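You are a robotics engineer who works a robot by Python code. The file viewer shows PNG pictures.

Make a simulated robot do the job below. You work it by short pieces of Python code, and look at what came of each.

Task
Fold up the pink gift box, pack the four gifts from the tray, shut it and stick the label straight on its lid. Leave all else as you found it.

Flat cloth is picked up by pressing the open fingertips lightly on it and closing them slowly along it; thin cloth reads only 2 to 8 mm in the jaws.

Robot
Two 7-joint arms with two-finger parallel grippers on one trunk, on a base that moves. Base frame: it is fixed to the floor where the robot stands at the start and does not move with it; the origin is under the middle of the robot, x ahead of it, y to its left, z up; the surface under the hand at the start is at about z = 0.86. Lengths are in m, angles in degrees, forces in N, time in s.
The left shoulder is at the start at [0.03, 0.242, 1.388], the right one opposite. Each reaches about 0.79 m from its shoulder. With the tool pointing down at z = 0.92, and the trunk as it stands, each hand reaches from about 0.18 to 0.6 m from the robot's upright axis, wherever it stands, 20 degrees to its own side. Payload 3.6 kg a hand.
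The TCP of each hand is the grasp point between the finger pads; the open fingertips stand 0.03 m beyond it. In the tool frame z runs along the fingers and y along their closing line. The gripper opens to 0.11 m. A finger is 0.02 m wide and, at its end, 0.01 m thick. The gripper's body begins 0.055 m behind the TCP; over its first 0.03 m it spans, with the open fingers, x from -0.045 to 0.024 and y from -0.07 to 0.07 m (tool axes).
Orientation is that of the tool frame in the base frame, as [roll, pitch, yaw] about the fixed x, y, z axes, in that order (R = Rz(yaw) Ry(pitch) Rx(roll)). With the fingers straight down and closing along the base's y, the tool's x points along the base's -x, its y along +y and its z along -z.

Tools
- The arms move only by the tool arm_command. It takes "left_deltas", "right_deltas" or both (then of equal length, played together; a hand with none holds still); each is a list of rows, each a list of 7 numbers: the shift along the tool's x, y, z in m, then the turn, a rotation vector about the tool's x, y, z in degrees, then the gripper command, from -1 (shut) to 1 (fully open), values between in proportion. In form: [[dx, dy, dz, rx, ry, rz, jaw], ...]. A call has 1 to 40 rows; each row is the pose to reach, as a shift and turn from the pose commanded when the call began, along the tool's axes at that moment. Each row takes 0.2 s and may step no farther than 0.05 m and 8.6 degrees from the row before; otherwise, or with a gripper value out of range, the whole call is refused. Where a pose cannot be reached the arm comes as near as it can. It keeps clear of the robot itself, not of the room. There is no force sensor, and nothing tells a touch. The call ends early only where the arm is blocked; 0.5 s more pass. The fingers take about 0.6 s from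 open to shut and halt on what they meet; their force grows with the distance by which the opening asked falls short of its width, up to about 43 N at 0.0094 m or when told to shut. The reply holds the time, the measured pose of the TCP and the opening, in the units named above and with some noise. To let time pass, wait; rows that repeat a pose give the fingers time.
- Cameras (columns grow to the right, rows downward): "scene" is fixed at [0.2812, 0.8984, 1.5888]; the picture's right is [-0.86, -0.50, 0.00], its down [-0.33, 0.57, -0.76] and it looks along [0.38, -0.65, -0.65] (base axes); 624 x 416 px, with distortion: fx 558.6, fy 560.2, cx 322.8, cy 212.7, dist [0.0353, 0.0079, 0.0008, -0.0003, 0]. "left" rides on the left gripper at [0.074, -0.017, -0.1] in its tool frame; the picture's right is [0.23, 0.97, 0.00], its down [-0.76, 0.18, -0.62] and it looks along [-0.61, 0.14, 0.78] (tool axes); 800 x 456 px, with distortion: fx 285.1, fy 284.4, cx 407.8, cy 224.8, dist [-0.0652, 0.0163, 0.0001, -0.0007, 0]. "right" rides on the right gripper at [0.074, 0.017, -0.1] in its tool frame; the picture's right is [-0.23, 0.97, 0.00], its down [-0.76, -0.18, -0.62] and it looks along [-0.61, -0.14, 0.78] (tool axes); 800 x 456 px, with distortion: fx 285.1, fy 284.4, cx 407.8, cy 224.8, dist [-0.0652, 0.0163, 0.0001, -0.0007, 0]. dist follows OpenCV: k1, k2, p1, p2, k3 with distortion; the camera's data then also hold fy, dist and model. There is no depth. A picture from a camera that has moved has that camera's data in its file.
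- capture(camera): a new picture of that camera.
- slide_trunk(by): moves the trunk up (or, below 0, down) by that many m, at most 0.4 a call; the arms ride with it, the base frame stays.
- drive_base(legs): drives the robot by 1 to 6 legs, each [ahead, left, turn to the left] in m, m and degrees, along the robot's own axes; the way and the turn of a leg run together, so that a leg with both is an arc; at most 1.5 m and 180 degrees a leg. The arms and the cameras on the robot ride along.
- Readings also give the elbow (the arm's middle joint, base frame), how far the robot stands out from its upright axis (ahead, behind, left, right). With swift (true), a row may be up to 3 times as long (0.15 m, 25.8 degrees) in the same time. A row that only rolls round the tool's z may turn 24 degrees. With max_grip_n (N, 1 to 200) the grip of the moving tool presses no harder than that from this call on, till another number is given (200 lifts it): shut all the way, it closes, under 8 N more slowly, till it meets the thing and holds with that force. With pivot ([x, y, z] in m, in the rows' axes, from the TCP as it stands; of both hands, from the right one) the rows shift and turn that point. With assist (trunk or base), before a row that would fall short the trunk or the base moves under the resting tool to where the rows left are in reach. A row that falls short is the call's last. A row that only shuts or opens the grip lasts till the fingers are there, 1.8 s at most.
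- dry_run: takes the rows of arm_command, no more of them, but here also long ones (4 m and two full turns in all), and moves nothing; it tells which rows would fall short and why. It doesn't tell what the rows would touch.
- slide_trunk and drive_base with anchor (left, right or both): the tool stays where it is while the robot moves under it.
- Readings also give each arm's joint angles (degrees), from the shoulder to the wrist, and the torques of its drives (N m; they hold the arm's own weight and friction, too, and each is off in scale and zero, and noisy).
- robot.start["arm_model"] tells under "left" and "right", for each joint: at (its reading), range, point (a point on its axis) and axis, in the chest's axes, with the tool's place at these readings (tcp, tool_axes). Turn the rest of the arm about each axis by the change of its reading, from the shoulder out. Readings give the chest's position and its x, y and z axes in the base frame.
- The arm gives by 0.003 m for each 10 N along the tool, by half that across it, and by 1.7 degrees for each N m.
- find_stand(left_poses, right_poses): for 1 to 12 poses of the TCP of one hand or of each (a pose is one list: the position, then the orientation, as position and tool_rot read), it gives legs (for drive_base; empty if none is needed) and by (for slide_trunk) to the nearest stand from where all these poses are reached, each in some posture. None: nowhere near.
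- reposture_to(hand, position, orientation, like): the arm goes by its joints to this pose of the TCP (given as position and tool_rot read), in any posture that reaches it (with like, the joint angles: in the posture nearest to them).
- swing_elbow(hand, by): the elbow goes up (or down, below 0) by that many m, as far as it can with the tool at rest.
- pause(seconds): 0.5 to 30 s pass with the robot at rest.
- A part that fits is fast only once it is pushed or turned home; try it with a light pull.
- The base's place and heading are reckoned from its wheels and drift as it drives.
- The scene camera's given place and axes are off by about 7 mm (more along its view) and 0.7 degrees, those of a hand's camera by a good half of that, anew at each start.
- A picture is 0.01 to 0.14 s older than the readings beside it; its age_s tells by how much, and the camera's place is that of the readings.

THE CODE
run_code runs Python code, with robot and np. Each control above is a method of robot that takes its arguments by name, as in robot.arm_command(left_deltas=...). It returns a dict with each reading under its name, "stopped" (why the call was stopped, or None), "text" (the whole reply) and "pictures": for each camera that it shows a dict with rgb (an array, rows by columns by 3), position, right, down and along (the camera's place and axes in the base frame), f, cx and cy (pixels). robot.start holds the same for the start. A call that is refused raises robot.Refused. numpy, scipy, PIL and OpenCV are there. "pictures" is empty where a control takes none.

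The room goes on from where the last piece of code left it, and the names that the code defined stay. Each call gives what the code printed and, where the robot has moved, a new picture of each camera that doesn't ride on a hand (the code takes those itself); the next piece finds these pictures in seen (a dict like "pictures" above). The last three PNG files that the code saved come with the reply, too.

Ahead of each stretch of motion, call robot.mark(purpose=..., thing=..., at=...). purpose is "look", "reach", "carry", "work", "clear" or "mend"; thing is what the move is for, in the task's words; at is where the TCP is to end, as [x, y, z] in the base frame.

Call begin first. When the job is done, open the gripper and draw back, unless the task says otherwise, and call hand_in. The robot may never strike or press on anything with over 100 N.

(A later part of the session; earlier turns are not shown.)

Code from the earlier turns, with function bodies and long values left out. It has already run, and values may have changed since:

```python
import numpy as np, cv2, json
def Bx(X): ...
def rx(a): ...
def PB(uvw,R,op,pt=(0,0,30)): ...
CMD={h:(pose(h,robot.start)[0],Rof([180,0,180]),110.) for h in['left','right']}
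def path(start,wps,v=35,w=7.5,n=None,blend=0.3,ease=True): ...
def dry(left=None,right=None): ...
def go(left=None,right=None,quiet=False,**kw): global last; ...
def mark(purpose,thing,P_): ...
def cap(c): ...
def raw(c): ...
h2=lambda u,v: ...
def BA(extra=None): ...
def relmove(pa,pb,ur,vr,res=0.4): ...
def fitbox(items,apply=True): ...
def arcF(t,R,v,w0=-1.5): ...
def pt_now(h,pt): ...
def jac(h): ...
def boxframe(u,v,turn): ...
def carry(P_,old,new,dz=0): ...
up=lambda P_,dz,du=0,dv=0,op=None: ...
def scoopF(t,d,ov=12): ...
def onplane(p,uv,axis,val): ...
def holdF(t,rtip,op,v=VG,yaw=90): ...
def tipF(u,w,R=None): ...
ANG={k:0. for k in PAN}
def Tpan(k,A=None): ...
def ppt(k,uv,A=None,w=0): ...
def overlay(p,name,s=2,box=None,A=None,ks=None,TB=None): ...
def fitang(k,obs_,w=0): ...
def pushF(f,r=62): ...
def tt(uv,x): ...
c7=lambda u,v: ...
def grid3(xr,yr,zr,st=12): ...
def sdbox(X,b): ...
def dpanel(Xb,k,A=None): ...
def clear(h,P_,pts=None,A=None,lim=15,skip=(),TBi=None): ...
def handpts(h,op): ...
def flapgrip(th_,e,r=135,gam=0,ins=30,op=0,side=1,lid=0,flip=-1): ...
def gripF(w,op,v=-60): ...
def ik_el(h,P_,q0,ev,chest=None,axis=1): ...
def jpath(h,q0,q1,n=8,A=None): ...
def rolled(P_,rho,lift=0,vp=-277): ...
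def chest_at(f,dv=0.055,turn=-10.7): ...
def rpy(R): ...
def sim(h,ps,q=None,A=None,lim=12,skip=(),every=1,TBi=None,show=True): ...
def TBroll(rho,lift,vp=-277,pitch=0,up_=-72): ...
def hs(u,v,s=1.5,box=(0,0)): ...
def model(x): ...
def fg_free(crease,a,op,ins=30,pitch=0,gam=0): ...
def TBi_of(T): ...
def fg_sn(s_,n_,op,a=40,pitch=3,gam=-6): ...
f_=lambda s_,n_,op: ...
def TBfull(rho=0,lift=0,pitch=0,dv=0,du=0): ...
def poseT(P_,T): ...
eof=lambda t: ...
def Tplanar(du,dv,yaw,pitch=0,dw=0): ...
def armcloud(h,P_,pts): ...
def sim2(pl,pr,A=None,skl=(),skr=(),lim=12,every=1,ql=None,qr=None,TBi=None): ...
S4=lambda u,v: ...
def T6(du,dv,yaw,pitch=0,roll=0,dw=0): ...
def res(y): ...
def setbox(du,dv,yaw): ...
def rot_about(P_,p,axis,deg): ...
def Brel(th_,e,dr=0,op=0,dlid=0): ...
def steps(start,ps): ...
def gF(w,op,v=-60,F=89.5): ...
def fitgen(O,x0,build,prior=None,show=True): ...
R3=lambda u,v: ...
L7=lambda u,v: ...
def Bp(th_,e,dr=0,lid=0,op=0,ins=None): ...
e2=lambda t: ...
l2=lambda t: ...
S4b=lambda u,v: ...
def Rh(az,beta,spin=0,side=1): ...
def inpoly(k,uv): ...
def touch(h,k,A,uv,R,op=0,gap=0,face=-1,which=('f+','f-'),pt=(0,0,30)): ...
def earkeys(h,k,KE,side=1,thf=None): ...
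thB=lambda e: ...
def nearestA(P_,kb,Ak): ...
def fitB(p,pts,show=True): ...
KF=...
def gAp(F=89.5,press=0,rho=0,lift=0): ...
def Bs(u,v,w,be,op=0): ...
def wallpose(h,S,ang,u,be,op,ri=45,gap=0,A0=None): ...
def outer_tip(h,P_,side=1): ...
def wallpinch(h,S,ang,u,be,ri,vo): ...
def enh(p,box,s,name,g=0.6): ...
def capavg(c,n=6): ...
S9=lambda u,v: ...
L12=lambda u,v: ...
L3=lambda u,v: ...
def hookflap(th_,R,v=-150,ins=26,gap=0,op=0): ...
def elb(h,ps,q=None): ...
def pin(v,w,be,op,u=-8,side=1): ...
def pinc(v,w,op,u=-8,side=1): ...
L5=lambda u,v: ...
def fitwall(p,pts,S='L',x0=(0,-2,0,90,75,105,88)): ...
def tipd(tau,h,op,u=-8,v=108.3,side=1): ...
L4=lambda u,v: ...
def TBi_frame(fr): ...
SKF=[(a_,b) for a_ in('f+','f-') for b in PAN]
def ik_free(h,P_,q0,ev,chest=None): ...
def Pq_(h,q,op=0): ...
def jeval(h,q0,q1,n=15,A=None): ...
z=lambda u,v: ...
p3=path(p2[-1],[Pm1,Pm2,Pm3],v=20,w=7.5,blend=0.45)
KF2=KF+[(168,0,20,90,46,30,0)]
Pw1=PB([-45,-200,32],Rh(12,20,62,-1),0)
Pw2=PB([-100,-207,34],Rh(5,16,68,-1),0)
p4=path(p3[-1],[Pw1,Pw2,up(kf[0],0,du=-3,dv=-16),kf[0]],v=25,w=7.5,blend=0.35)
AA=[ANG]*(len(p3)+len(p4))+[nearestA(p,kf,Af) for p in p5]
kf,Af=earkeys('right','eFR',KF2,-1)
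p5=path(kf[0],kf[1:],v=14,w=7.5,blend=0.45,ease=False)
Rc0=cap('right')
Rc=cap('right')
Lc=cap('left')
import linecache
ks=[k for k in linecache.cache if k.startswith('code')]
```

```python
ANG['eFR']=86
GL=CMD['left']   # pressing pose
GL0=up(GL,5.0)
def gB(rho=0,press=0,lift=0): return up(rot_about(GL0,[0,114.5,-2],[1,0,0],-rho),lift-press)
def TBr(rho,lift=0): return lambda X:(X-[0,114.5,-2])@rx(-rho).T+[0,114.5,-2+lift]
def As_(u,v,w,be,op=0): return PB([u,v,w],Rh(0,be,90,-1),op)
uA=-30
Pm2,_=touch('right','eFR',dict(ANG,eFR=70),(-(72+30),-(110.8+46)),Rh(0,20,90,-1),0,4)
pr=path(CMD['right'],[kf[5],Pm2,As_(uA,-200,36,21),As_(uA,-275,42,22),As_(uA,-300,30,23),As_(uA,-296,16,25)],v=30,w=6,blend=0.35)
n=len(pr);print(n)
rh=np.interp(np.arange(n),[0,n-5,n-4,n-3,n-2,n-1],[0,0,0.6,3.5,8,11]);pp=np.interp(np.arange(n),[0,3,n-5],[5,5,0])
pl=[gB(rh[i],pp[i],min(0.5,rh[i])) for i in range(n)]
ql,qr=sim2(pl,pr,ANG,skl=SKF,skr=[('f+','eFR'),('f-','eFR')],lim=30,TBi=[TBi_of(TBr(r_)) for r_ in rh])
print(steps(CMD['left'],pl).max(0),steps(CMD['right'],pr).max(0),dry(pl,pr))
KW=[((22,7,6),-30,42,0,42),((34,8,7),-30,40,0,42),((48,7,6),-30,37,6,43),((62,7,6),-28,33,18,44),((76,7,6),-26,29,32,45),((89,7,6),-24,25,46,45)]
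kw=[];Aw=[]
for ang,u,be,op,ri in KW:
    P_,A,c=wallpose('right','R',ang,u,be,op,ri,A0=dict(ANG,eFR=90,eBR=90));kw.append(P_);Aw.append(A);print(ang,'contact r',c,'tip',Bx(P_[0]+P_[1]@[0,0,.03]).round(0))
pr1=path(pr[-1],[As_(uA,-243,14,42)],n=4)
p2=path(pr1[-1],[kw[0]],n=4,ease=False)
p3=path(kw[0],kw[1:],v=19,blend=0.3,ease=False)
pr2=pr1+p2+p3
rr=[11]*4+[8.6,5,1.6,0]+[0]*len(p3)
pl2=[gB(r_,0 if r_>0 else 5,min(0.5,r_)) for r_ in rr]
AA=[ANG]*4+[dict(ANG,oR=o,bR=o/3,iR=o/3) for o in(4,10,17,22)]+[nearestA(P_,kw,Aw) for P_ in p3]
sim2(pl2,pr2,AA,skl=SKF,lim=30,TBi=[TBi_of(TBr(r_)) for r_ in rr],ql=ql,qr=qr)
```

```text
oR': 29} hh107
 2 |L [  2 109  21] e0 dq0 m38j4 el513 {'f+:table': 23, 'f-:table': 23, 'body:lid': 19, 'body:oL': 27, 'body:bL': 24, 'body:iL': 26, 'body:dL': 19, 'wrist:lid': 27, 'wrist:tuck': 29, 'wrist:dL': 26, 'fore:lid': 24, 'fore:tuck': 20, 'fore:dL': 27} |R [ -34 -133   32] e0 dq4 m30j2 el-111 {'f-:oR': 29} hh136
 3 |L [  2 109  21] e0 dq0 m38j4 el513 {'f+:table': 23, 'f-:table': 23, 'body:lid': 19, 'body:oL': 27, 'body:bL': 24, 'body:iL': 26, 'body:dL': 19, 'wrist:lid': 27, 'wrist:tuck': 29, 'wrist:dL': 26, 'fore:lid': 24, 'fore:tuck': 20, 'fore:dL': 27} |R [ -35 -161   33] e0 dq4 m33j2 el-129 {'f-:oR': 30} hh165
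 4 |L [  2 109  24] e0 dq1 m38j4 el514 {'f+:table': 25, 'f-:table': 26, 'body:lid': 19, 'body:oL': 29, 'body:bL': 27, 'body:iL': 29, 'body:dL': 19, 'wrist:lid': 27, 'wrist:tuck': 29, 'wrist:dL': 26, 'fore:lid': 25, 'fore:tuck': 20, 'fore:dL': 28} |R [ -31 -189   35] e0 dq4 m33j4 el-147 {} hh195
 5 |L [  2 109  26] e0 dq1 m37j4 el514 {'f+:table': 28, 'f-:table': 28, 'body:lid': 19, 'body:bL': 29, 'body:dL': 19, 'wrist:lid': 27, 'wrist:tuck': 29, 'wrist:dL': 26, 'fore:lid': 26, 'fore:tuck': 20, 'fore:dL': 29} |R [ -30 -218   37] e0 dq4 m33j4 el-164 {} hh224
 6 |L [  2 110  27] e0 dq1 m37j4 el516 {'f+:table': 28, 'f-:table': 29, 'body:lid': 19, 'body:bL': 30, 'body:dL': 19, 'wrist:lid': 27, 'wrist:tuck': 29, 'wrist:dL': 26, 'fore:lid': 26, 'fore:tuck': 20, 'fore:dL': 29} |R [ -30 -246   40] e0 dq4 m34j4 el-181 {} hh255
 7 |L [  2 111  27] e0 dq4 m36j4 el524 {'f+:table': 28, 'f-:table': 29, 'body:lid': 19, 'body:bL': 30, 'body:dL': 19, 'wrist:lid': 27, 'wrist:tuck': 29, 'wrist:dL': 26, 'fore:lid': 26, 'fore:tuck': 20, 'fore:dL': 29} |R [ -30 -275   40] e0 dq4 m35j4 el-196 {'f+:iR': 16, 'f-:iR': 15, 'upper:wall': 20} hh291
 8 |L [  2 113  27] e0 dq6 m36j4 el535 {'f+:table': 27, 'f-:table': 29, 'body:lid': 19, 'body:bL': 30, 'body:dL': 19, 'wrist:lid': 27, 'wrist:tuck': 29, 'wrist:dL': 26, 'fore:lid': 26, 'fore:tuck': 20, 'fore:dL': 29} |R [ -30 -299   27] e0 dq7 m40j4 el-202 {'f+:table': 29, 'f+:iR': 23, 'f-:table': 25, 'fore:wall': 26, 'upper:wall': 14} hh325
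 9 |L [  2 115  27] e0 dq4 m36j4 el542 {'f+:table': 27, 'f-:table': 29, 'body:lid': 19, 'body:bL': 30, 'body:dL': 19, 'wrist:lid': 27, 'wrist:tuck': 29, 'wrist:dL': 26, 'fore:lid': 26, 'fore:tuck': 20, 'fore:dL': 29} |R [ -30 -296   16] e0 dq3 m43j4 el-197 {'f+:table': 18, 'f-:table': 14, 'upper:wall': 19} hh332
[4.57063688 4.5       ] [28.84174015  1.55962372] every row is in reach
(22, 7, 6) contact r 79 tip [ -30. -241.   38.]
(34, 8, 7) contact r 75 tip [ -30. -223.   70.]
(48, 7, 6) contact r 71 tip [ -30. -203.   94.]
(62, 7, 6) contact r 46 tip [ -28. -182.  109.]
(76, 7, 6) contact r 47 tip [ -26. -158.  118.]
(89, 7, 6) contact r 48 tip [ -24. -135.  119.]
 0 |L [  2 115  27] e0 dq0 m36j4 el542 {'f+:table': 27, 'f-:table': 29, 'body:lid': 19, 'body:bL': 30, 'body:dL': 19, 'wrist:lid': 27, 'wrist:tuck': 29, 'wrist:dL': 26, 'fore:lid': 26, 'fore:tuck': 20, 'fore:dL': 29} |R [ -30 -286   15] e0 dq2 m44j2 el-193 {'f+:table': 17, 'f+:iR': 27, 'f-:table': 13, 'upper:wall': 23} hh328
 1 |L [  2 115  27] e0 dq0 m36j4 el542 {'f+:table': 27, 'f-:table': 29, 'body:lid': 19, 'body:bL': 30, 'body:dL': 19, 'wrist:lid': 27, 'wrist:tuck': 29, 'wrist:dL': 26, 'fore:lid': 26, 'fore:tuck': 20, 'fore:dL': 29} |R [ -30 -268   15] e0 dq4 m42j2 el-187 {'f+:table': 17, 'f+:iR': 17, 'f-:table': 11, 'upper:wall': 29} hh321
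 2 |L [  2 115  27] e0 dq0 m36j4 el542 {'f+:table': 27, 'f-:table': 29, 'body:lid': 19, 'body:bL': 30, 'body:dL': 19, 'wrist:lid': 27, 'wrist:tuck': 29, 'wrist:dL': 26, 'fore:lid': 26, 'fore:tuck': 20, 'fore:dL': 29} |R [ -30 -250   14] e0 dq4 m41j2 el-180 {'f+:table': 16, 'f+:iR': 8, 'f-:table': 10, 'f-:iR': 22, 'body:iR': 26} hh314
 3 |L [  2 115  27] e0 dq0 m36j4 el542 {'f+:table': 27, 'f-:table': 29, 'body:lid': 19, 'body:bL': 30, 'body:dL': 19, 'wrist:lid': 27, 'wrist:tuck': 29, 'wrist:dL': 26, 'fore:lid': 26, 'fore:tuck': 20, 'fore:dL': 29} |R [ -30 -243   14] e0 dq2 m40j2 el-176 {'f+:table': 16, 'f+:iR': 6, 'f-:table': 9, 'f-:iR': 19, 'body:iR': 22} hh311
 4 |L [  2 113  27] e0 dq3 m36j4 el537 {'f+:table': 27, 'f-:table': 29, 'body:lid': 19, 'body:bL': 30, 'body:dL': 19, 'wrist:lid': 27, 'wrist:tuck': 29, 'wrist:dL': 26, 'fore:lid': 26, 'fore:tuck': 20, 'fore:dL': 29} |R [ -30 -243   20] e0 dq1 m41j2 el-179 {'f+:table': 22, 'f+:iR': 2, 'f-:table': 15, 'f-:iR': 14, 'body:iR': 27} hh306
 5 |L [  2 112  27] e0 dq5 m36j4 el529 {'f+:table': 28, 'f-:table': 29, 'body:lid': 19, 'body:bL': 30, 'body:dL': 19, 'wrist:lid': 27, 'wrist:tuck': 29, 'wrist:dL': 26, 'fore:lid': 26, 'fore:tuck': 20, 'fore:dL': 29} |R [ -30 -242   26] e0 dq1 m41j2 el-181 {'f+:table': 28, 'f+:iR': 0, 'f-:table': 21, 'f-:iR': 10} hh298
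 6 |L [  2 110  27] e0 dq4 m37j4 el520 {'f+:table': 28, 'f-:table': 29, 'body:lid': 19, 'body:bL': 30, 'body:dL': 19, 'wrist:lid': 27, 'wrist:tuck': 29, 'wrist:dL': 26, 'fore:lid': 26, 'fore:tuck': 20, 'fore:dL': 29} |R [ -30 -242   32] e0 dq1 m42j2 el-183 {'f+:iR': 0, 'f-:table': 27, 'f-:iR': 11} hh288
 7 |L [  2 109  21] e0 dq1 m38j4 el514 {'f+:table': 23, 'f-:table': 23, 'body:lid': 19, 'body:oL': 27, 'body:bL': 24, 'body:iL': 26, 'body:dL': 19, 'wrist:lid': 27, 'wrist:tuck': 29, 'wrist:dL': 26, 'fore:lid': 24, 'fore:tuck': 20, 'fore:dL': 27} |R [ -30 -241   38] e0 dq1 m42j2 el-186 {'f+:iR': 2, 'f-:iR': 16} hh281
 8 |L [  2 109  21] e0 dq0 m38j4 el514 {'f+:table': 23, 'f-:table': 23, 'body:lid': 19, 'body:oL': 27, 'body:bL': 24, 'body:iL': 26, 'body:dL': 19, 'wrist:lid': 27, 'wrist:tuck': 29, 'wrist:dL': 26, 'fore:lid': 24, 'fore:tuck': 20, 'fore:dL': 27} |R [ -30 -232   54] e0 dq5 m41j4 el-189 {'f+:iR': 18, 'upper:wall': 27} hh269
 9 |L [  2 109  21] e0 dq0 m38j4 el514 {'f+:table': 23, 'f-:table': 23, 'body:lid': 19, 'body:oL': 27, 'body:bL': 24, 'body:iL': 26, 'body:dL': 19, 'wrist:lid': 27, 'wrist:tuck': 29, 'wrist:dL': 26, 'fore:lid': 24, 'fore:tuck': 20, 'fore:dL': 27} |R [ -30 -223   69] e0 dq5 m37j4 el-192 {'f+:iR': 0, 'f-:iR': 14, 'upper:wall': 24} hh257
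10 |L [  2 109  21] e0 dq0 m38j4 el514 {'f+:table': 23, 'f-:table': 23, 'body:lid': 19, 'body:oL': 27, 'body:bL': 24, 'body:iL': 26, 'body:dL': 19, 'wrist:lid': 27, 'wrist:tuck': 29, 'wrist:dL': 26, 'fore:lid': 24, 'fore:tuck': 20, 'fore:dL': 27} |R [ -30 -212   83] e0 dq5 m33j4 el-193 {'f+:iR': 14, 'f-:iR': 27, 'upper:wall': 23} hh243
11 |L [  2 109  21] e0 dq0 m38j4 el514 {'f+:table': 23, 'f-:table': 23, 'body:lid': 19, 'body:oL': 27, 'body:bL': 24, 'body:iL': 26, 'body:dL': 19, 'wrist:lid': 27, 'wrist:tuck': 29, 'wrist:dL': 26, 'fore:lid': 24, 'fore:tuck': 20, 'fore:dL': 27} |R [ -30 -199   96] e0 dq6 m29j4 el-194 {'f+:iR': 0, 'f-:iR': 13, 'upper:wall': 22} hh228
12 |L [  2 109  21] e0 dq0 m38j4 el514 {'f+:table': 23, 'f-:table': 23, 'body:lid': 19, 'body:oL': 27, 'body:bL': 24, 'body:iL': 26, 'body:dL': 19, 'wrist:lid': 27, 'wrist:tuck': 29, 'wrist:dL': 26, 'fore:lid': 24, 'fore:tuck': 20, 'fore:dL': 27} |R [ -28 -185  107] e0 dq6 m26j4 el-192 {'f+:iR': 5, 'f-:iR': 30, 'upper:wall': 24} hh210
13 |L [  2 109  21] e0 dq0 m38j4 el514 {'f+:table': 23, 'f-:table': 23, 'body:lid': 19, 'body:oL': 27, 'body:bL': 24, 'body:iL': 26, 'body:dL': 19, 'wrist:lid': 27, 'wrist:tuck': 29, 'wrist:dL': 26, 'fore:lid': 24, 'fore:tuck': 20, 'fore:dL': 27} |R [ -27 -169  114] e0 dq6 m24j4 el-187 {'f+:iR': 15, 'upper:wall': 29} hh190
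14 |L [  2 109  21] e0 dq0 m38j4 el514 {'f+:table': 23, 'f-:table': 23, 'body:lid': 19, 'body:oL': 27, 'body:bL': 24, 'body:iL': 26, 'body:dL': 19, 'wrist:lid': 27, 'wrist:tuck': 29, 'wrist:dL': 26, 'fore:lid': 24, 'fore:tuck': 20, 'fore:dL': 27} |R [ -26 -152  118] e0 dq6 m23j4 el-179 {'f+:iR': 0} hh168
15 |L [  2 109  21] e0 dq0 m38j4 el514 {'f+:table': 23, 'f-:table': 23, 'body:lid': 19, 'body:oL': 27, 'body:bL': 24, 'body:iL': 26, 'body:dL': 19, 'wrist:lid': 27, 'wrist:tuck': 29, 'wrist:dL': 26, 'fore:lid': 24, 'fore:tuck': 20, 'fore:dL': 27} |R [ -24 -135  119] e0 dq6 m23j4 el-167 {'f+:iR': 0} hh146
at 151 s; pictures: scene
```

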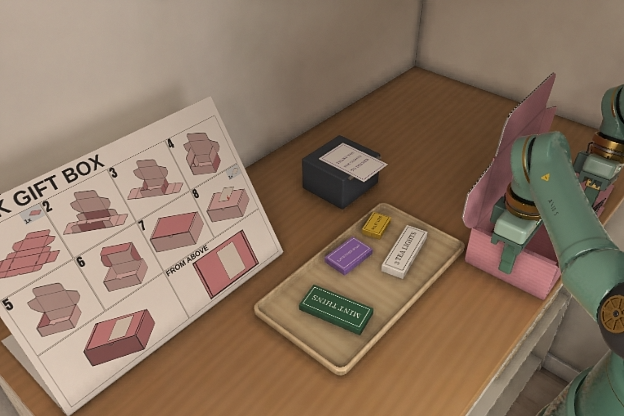

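```python
pr=path(CMD['right'],[kf[5],Pm2,As_(uA,-200,36,19),As_(uA,-274,42,17),As_(uA,-297,30,17),As_(uA,-292,16,22)],v=30,w=6,blend=0.35)
n=len(pr);print(n)
rh=np.interp(np.arange(n),[0,n-5,n-4,n-3,n-2,n-1],[0,0,0.4,3.0,7.5,11]);pp=np.interp(np.arange(n),[0,3,n-5],[5,5,0])
pl=[gB(rh[i],pp[i],min(0.5,rh[i])) for i in range(n)]
ql,qr=sim2(pl,pr,ANG,skl=SKF,skr=[('f+','eFR'),('f-','eFR')],lim=17,TBi=[TBi_of(TBr(r_)) for r_ in rh])
mark('reach','right side wall of the pink gift box',pr[-1])
go(pl,pr)
Pu={c:cap(c) for c in('left','right','scene')}
T=TBr(11,0.5)
overlay(Pu['left'],'l.png',1.5,TB=T);overlay(Pu['right'],'r.png',1.5,TB=T);overlay(Pu['scene'],'s.png',4,(420,50,624,320),TB=T)
```

```text
10
 0 |L [  2 109  21] e0 dq2 m38j4 el513 {} |R [-43 -80  32] e0 dq2 m25j2 el-81 {} hh83
 1 |L [  2 109  21] e0 dq0 m38j4 el513 {} |R [ -29 -105   32] e0 dq4 m27j2 el-92 {} hh107
 2 |L [  2 109  21] e0 dq0 m38j4 el513 {} |R [ -34 -133   32] e0 dq4 m30j2 el-112 {} hh137
 3 |L [  2 109  21] e0 dq0 m38j4 el513 {} |R [ -34 -162   33] e0 dq4 m33j4 el-129 {} hh166
 4 |L [  2 109  24] e0 dq1 m38j4 el514 {} |R [ -31 -192   35] e0 dq4 m33j4 el-146 {} hh194
 5 |L [  2 109  26] e0 dq1 m37j4 el514 {} |R [ -30 -221   38] e0 dq3 m33j4 el-162 {} hh222
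 6 |L [  2 109  26] e0 dq0 m37j4 el515 {} |R [ -30 -250   40] e0 dq3 m32j4 el-179 {} hh251
 7 |L [  2 111  27] e0 dq3 m37j4 el523 {} |R [ -30 -280   39] e0 dq3 m34j4 el-193 {} hh285
 8 |L [  2 113  27] e0 dq6 m36j4 el534 {} |R [ -30 -294   23] e0 dq8 m38j4 el-196 {'f+:iR': 16} hh313
 9 |L [  2 115  27] e0 dq5 m36j4 el542 {} |R [ -30 -292   16] e0 dq3 m41j4 el-194 {'f-:table': 14} hh322
left: tip [  0.5 117.1  29.6] err(mm,box) [-1.8  1.9  2.7] rot err [ 1.   -0.1   0.19] open 8.8/0.0 elbow0 [-359.  542.  249.]
   q [7.3, 30.3, -37.4, 109.4, 68.1, -104.8, 77.4] tq [6.31, 4.08, 4.12, 4.6, 0.23, 0.22, -0.16]
right: tip [ -29.8 -291.7   15.2] err(mm,box) [ 0.1  0.3 -0.8] rot err [ 0.   -0.1   0.19] open 0.0/0.0 elbow0 [-427. -190.  232.]
   q [-7.6, 20.6, -1.4, 103.6, 78.6, -111.9, 40.7] tq [3.94, 3.75, 2.54, 5.78, 0.3, 0.14, -0.01]
at 154 s; pictures: scene, l.png, r.png, s.png
```

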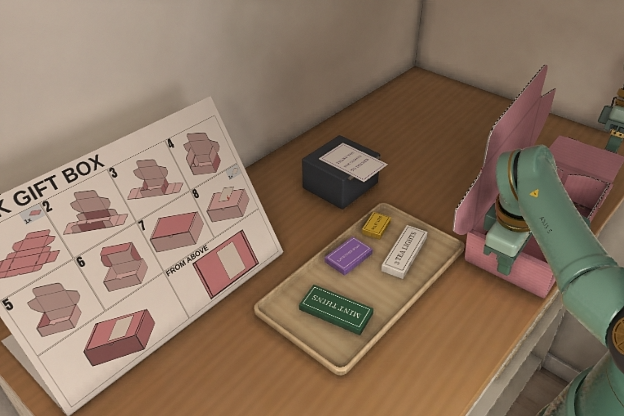

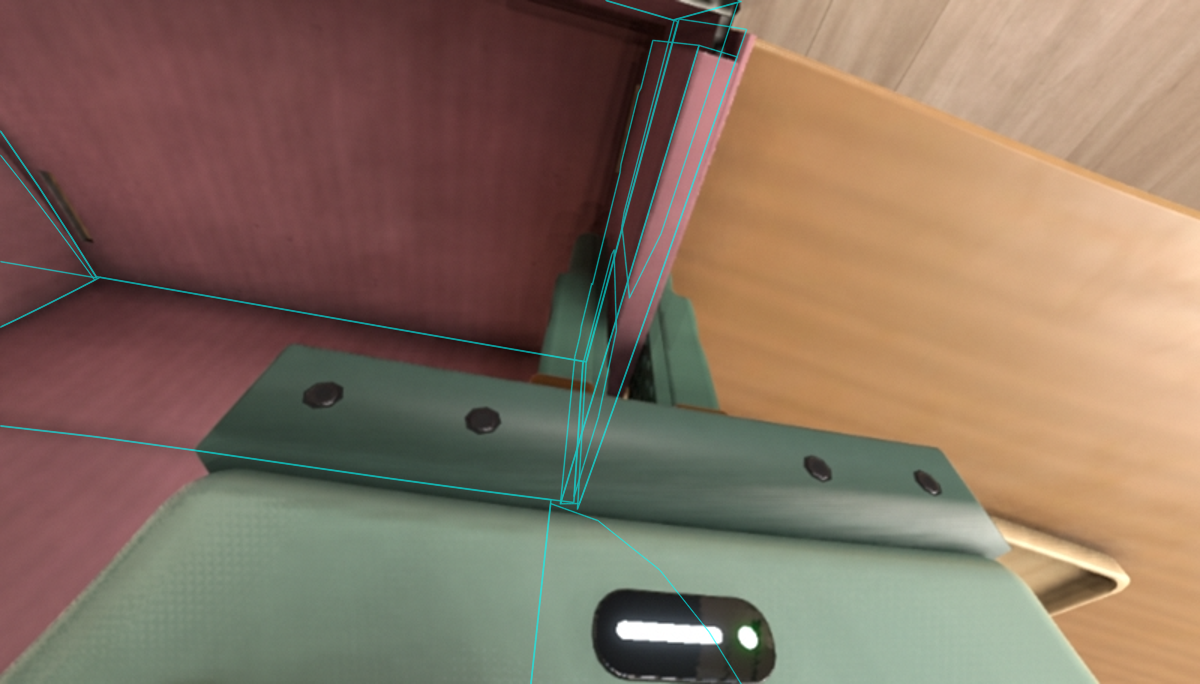

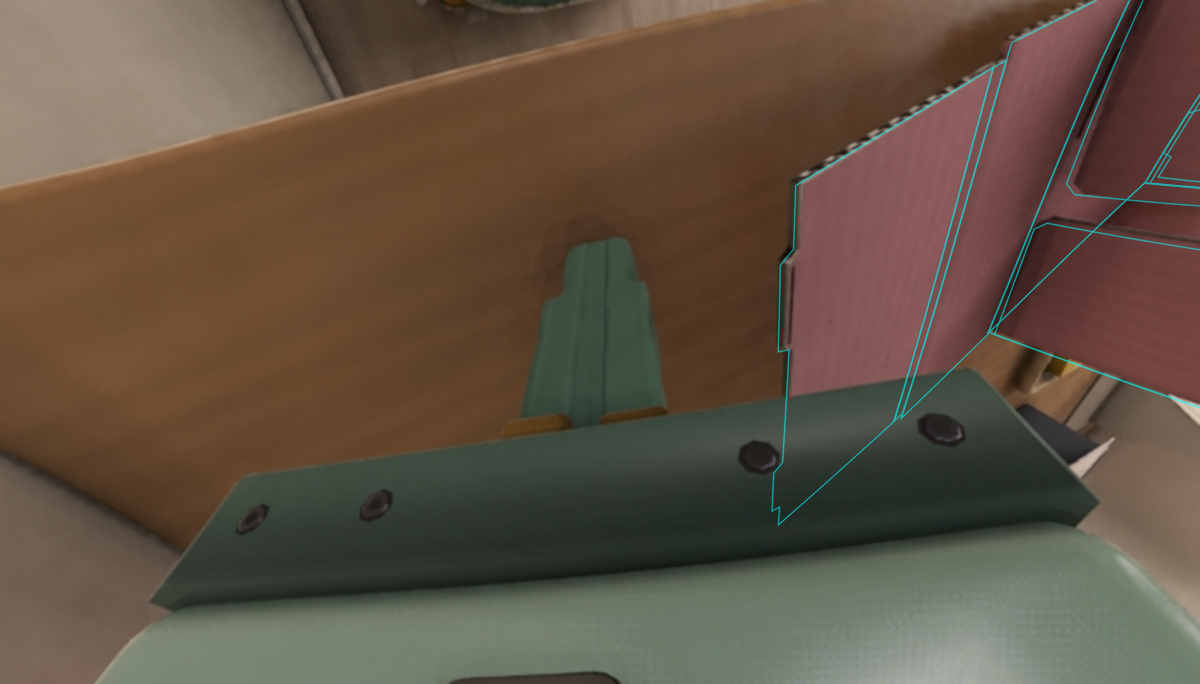

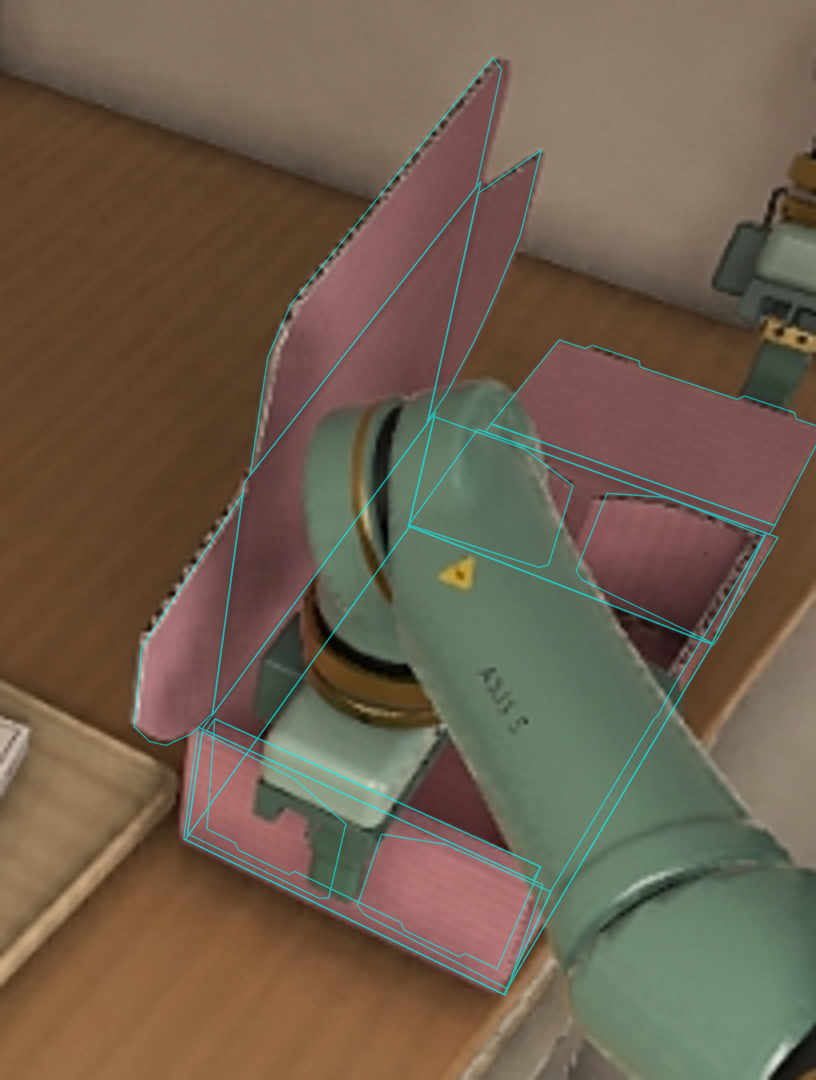

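```python
pr1=path(CMD['right'],[As_(uA,-243,14,42)],n=4)
p2=path(pr1[-1],[kw[0]],n=4,ease=False)
p3=path(kw[0],kw[1:],v=19,blend=0.3,ease=False)
pr2=pr1+p2+p3
rr=[11]*4+[8.6,5,1.6,0]+[0]*len(p3)
pp=[0]*7+[1.5]+[5]*len(p3)
pl2=[gB(r_,p_,min(0.5,r_)) for r_,p_ in zip(rr,pp)]
print(steps(CMD['right'],pr2).max(0),dry(pl2,pr2),elb('right',pr2))
mark('work','right side wall of the pink gift box: fold it up',pr2[-1])
go(pl2,pr2)
Pv={c:cap(c) for c in('left','right','scene')}
A=Aw[5]
overlay(Pv['left'],'l.png',1.5,A=A);overlay(Pv['right'],'r.png',1.5,A=A);overlay(Pv['scene'],'s.png',4,(420,50,624,320),A=A)
```

```text
[18.92784101  6.77966102] every row is in reach elbow v -193..-166 end -166 margin 22 err 0.0 q [   3.   18.  -24.  122.   84. -125.   81.]
left: tip [  0.2 110.8  24.2] err(mm,box) [-2.3  1.1  3.2] rot err [ 0.8 -0.4  0.2] open 8.8/0.0 elbow0 [-342.  517.  242.]
   q [11.3, 25.1, -43.6, 107.1, 64.3, -118.0, 89.1] tq [4.5, 3.65, 2.68, 2.2, 0.42, 0.06, -0.3]
right: tip [ -24.1 -135.1  120.3] err(mm,box) [-0.  0.  1.] rot err [-0.1   0.1   0.09] open 45.5/46.0 elbow0 [-373. -169.  226.]
   q [3.4, 17.9, -24.7, 121.4, 84.3, -124.9, 80.9] tq [5.63, 0.0, 1.76, 5.55, 0.52, 0.34, 0.01]
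at 157 s; pictures: scene, l.png, r.png, s.png
```

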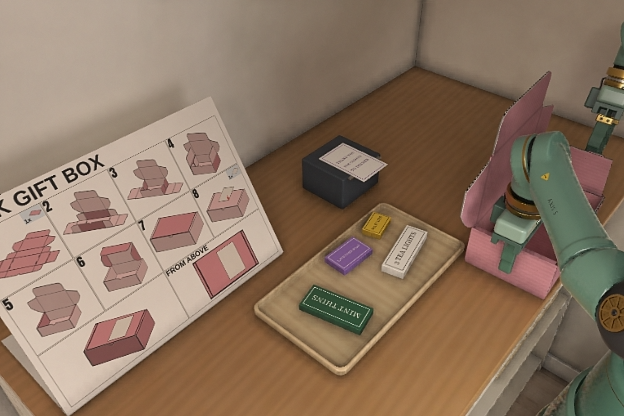

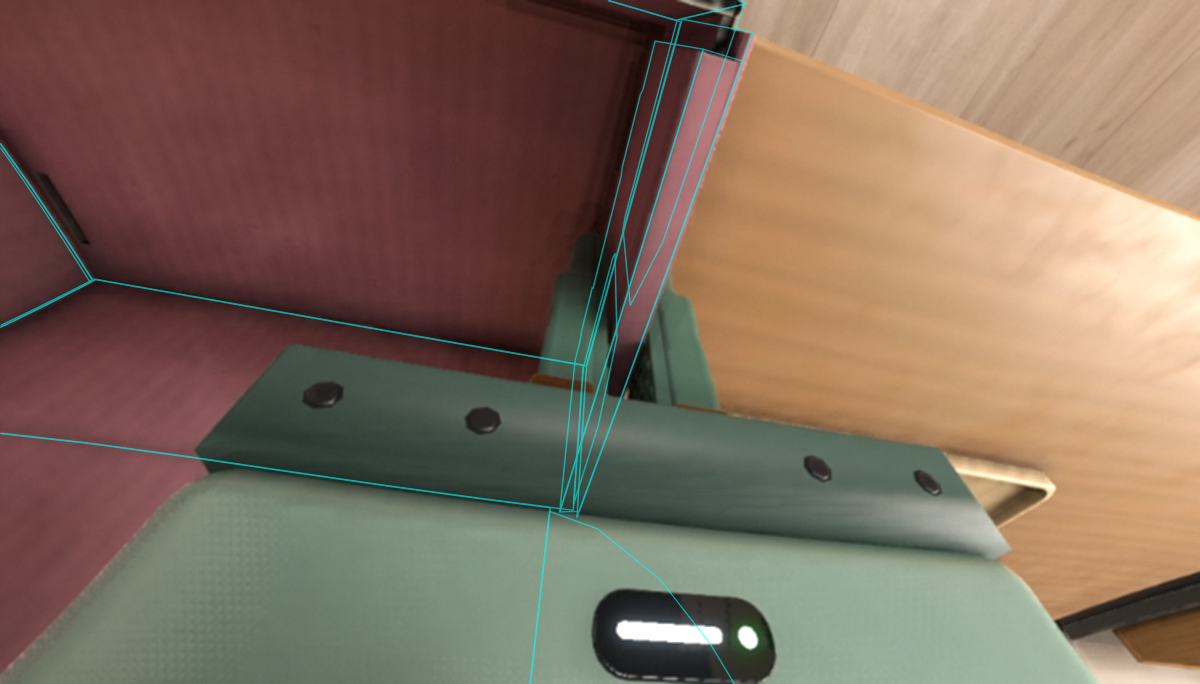

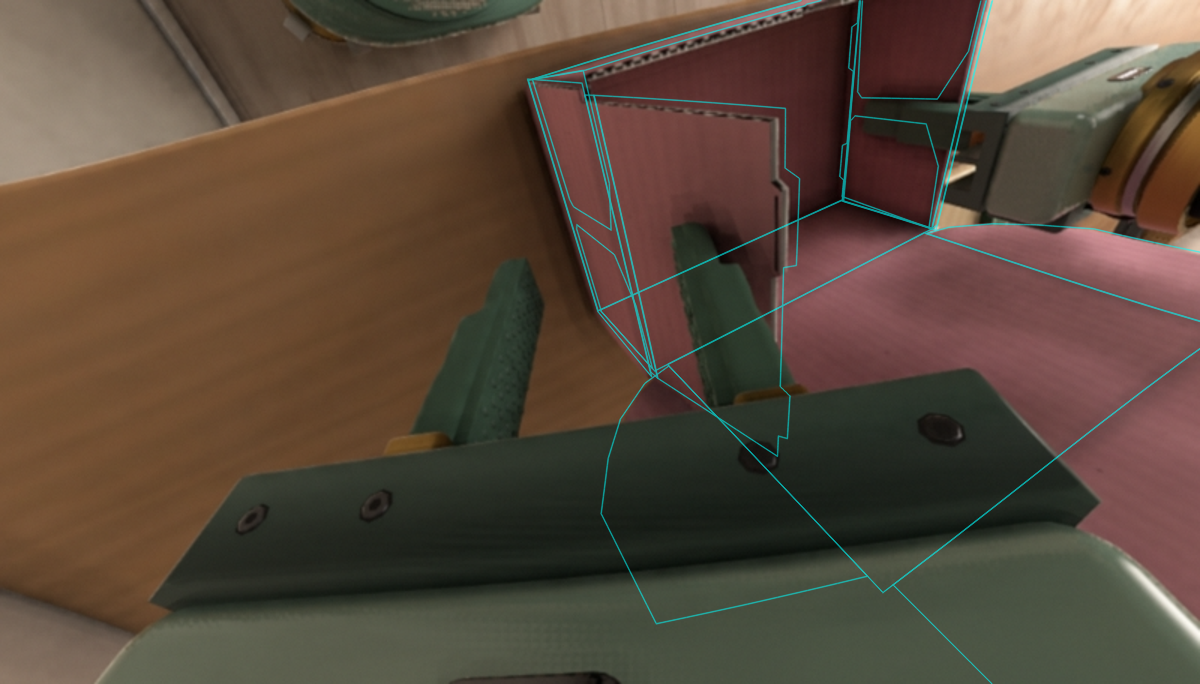

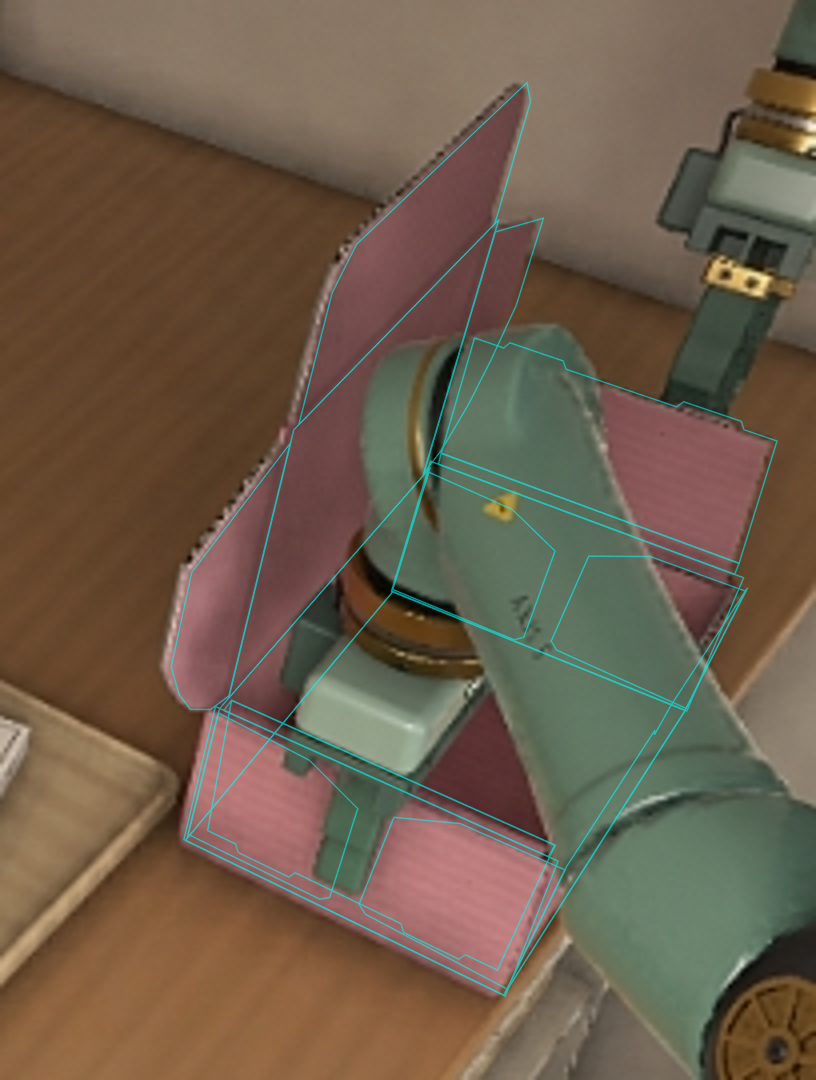

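```python
ANG.update(oR=90,eFR=90,eBR=90,B=90,F=88.5)
KW=[((90,20,16),-23,21,56,47),((90,36,22),-20,19,62,47),((90,50,25),-17,18,66,47),((90,60,30),-15,16.5,66,47)]
kw=[];Aw=[]
for ang,u,be,op,ri in KW:
    P_,A,c=wallpose('right','R',ang,u,be,op,ri);kw.append(P_);Aw.append(A);print(ang,'contact r',c,'tip',Bx(P_[0]+P_[1]@[0,0,.03]).round(0),'outer',outer_tip('right',P_,-1))
for ang,u,be,ri,vo in [((90,56,46),-13,14,47,118),((90,58,52),-11,11,47,115.5),((90,61,59),-10,7,46,115)]:
    P_,A,c=wallpinch('right','R',ang,u,be,ri,vo);kw.append(P_);Aw.append(A);print(ang,'contact r',c,'tip',Bx(P_[0]+P_[1]@[0,0,.03]).round(0),'op',round(P_[2],1),'outer',outer_tip('right',P_,-1))
kw.append(pin(114.8,55,4.5,43,-10,-1));Aw.append(dict(ANG,bR=55,iR=80))
pr=path(CMD['right'],kw[:4],v=15,blend=0.3,ease=False)
pr=[(P_[0],P_[1],o) for P_,o in zip(pr,np.minimum(66,46+4*np.arange(1,len(pr)+1)))]
pr+=kw[4:]
print([round(P_[2]) for P_ in pr],steps(CMD['right'],pr).round(0).tolist())
sim2(None,pr,[nearestA(P_,kw,Aw) for P_ in pr],skl=SKF,skr=[],lim=10)
print(dry(None,pr))
```

```text
(90, 20, 16) contact r 51 tip [ -23. -117.  114.] outer [ -23.  -143.3  104.4]
(90, 36, 22) contact r 52 tip [ -20. -104.  100.] outer [ -20.  -133.7   90.3]
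(90, 50, 25) contact r 42 tip [-17. -99.  86.] outer [ -17.  -130.    75.9]
(90, 60, 30) contact r 42 tip [-15. -96.  75.] outer [ -15.  -127.7   65.8]
(90, 56, 46) contact r 43 tip [-13. -91.  69.] op 54.7 outer [ -13.  -118.    62.8]
(90, 58, 52) contact r 43 tip [-11. -91.  65.] op 50.5 outer [ -11.  -115.5   60.3]
(90, 61, 59) contact r 42 tip [-10. -92.  60.] op 46.2 outer [ -10.  -115.    57.5]
[50, 54, 58, 62, 66, 55, 51, 46, 43] [[13.0, 3.0], [13.0, 2.0], [13.0, 1.0], [13.0, 1.0], [13.0, 2.0], [8.0, 3.0], [5.0, 3.0], [5.0, 4.0], [3.0, 3.0]]
 0 |L [  2 109  21] e0 dq2 m38j4 el514 {} |R [ -23 -123  116] e0 dq3 m23j4 el-157 {'f+:iR': 8} hh131
 1 |L [  2 109  21] e0 dq0 m38j4 el514 {} |R [ -22 -113  110] e0 dq3 m25j4 el-145 {'f+:iR': 0} hh118
 2 |L [  2 109  21] e0 dq0 m38j4 el514 {} |R [ -20 -104  100] e0 dq3 m27j4 el-136 {'f+:iR': 0} hh108
 3 |L [  2 109  21] e0 dq0 m38j4 el514 {} |R [-17 -99  88] e0 dq3 m30j4 el-129 {'f+:iR': 2} hh101
 4 |L [  2 109  21] e0 dq0 m38j4 el514 {} |R [-15 -96  75] e0 dq3 m33j4 el-123 {'f+:iR': 0} hh97
 5 |L [  2 109  21] e0 dq0 m38j4 el514 {} |R [-13 -91  69] e0 dq2 m32j2 el-115 {'f+:iR': 0, 'f-:eFR': 5, 'f-:oR': 3, 'f-:bR': 9} hh90
 6 |L [  2 109  21] e0 dq0 m38j4 el514 {} |R [-11 -91  65] e0 dq2 m31j2 el-108 {'f+:iR': 0, 'f-:eFR': 3, 'f-:eBR': 8, 'f-:oR': 1, 'f-:bR': 6} hh83
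 7 |L [  2 109  21] e0 dq0 m38j4 el514 {} |R [-10 -92  60] e0 dq3 m30j2 el-100 {'f+:iR': 0, 'f-:eFR': 2, 'f-:eBR': 6, 'f-:oR': 1, 'f-:bR': 4} hh75
 8 |L [  2 109  21] e0 dq0 m38j4 el514 {} |R [-10 -93  57] e0 dq2 m29j2 el-95 {'f+:iR': 5, 'f-:eFR': 2, 'f-:eBR': 6, 'f-:oR': 0, 'f-:bR': 3} hh72
every row is in reach
at 157 s; pictures: scene
```

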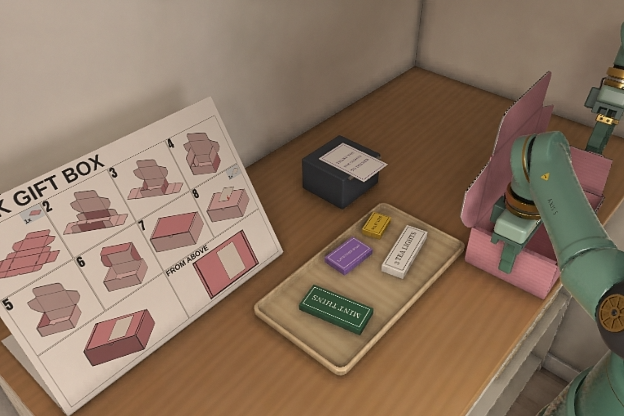

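```python
mark('work','right side wall of the pink gift box: roll it over',pr[-1])
go(None,pr)
Px={c:cap(c) for c in('right','scene')}
A=dict(ANG,bR=55,iR=75)
overlay(Px['right'],'l.png',3,(200,0,600,320),A=A);enh(Px['right'],(300,0,560,220),4.5,'r.png');overlay(Px['scene'],'s.png',4,(420,50,624,320),A=A)
```

```text
right: tip [-10.3 -92.7  57.4] err(mm,box) [-0.3  0.5  0.7] rot err [0.3  0.   0.09] open 43.7/43.0 elbow0 [-344.  -98.  217.]
   q [9.6, 5.8, -39.9, 105.0, 61.7, -131.3, 88.4] tq [5.99, -1.43, 1.35, 4.44, -0.36, -0.24, -0.06]
at 159 s; pictures: scene, l.png, r.png, s.png
```

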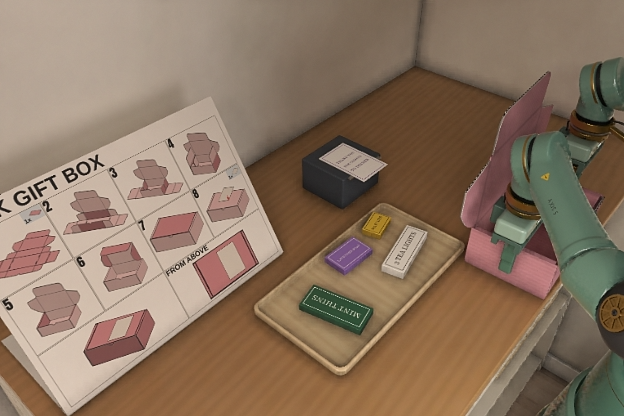

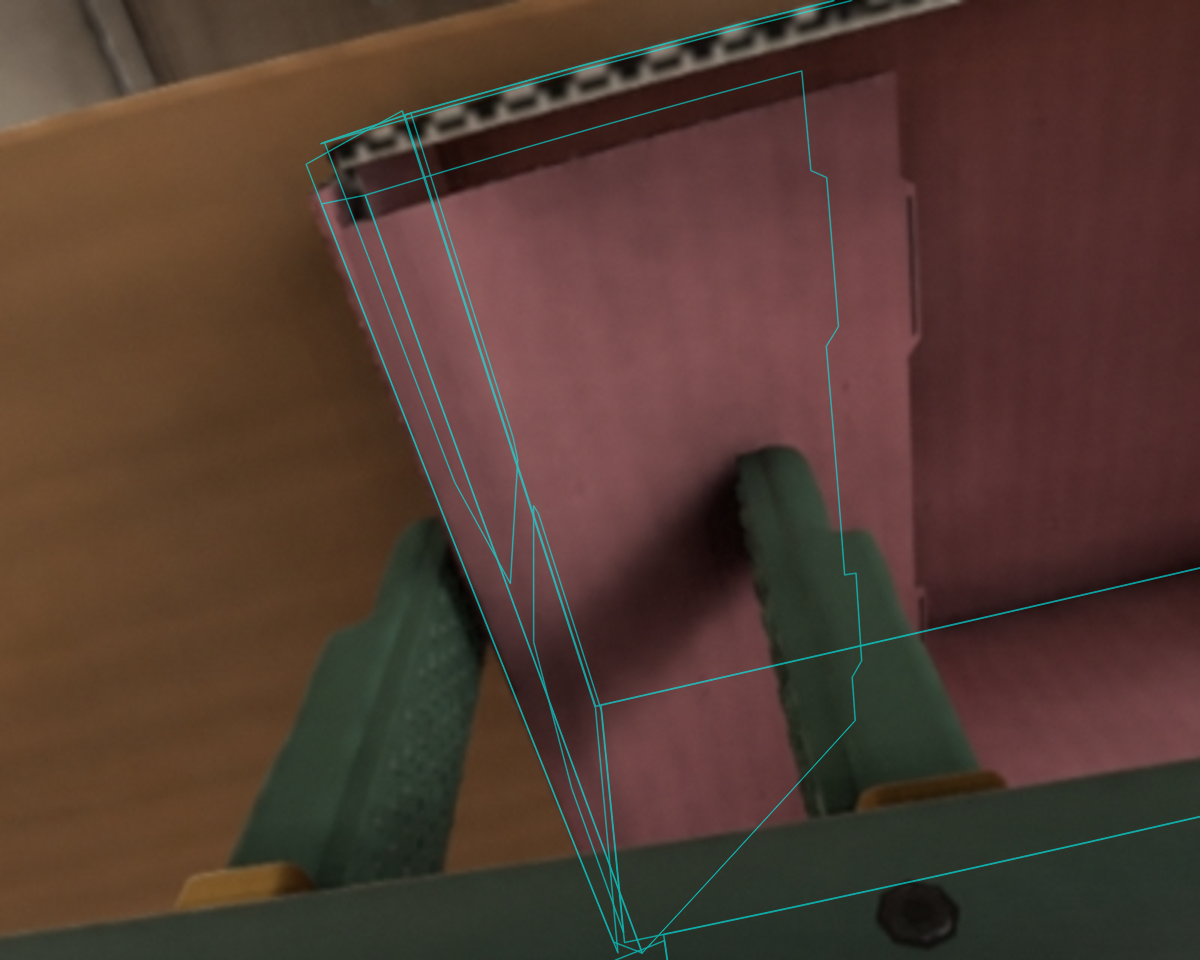

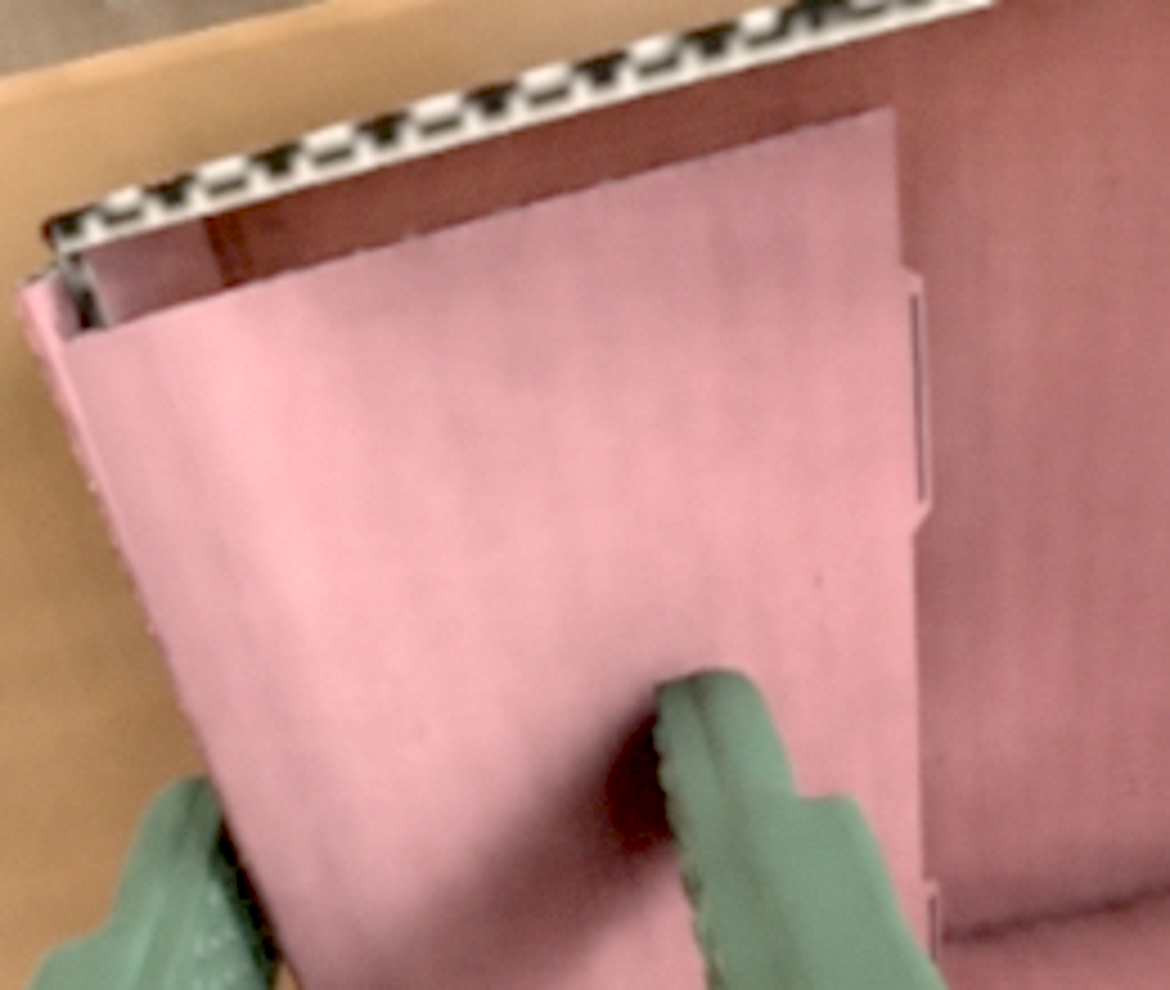

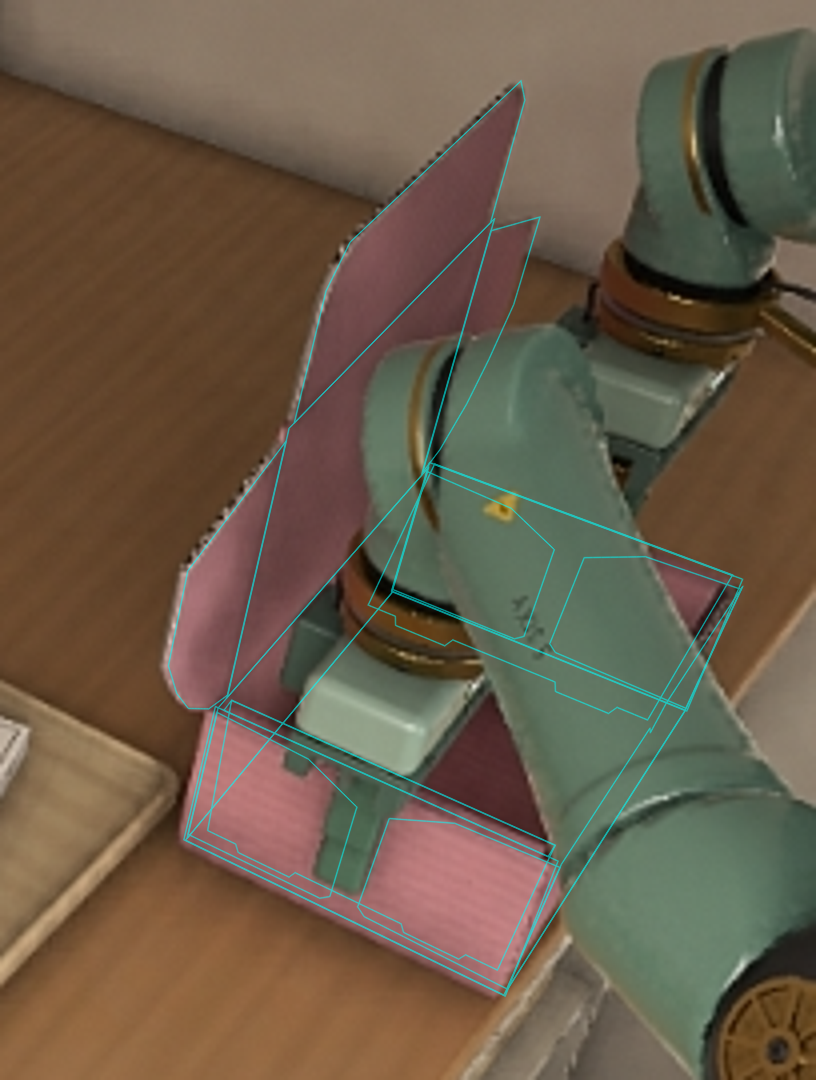

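```python
pr=[pin(114.3,50,4,40,-10,-1),pin(114,45,2.5,36.5,-10,-1),pin(113.3,39,1,31,-9,-1),pin(112.8,34,0,25,-8,-1),pin(112.5,30,0,19.5,-8,-1),pin(112.3,28,0,15,-8,-1),pinc(106.8,26.5,11,-8,-1),pinc(106.8,26.5,11,-8,-1)]
mark('work','right side wall of the pink gift box: press the inner wall out against the ears',pr[-1])
go(None,pr)
Py={c:capavg(c,3) for c in('right',)}
A=dict(ANG,bR=66,iR=112)
overlay(Py['right'],'l.png',3,(200,0,600,320),A=A);enh(Py['right'],(260,0,490,220),5,'r.png')
```

```text
right: tip [  -8.  -103.3   37.5] err(mm,box) [-0.1  3.  11. ] rot err [ 1.1  -0.2   0.29] open 17.7/11.0 elbow0 [-340.  -99.  218.]
   q [10.5, 6.6, -41.9, 100.9, 57.6, -127.9, 86.6] tq [1.11, 2.68, 1.02, -3.15, -1.34, -0.64, -0.04]
at 161 s; pictures: scene, l.png, r.png
```

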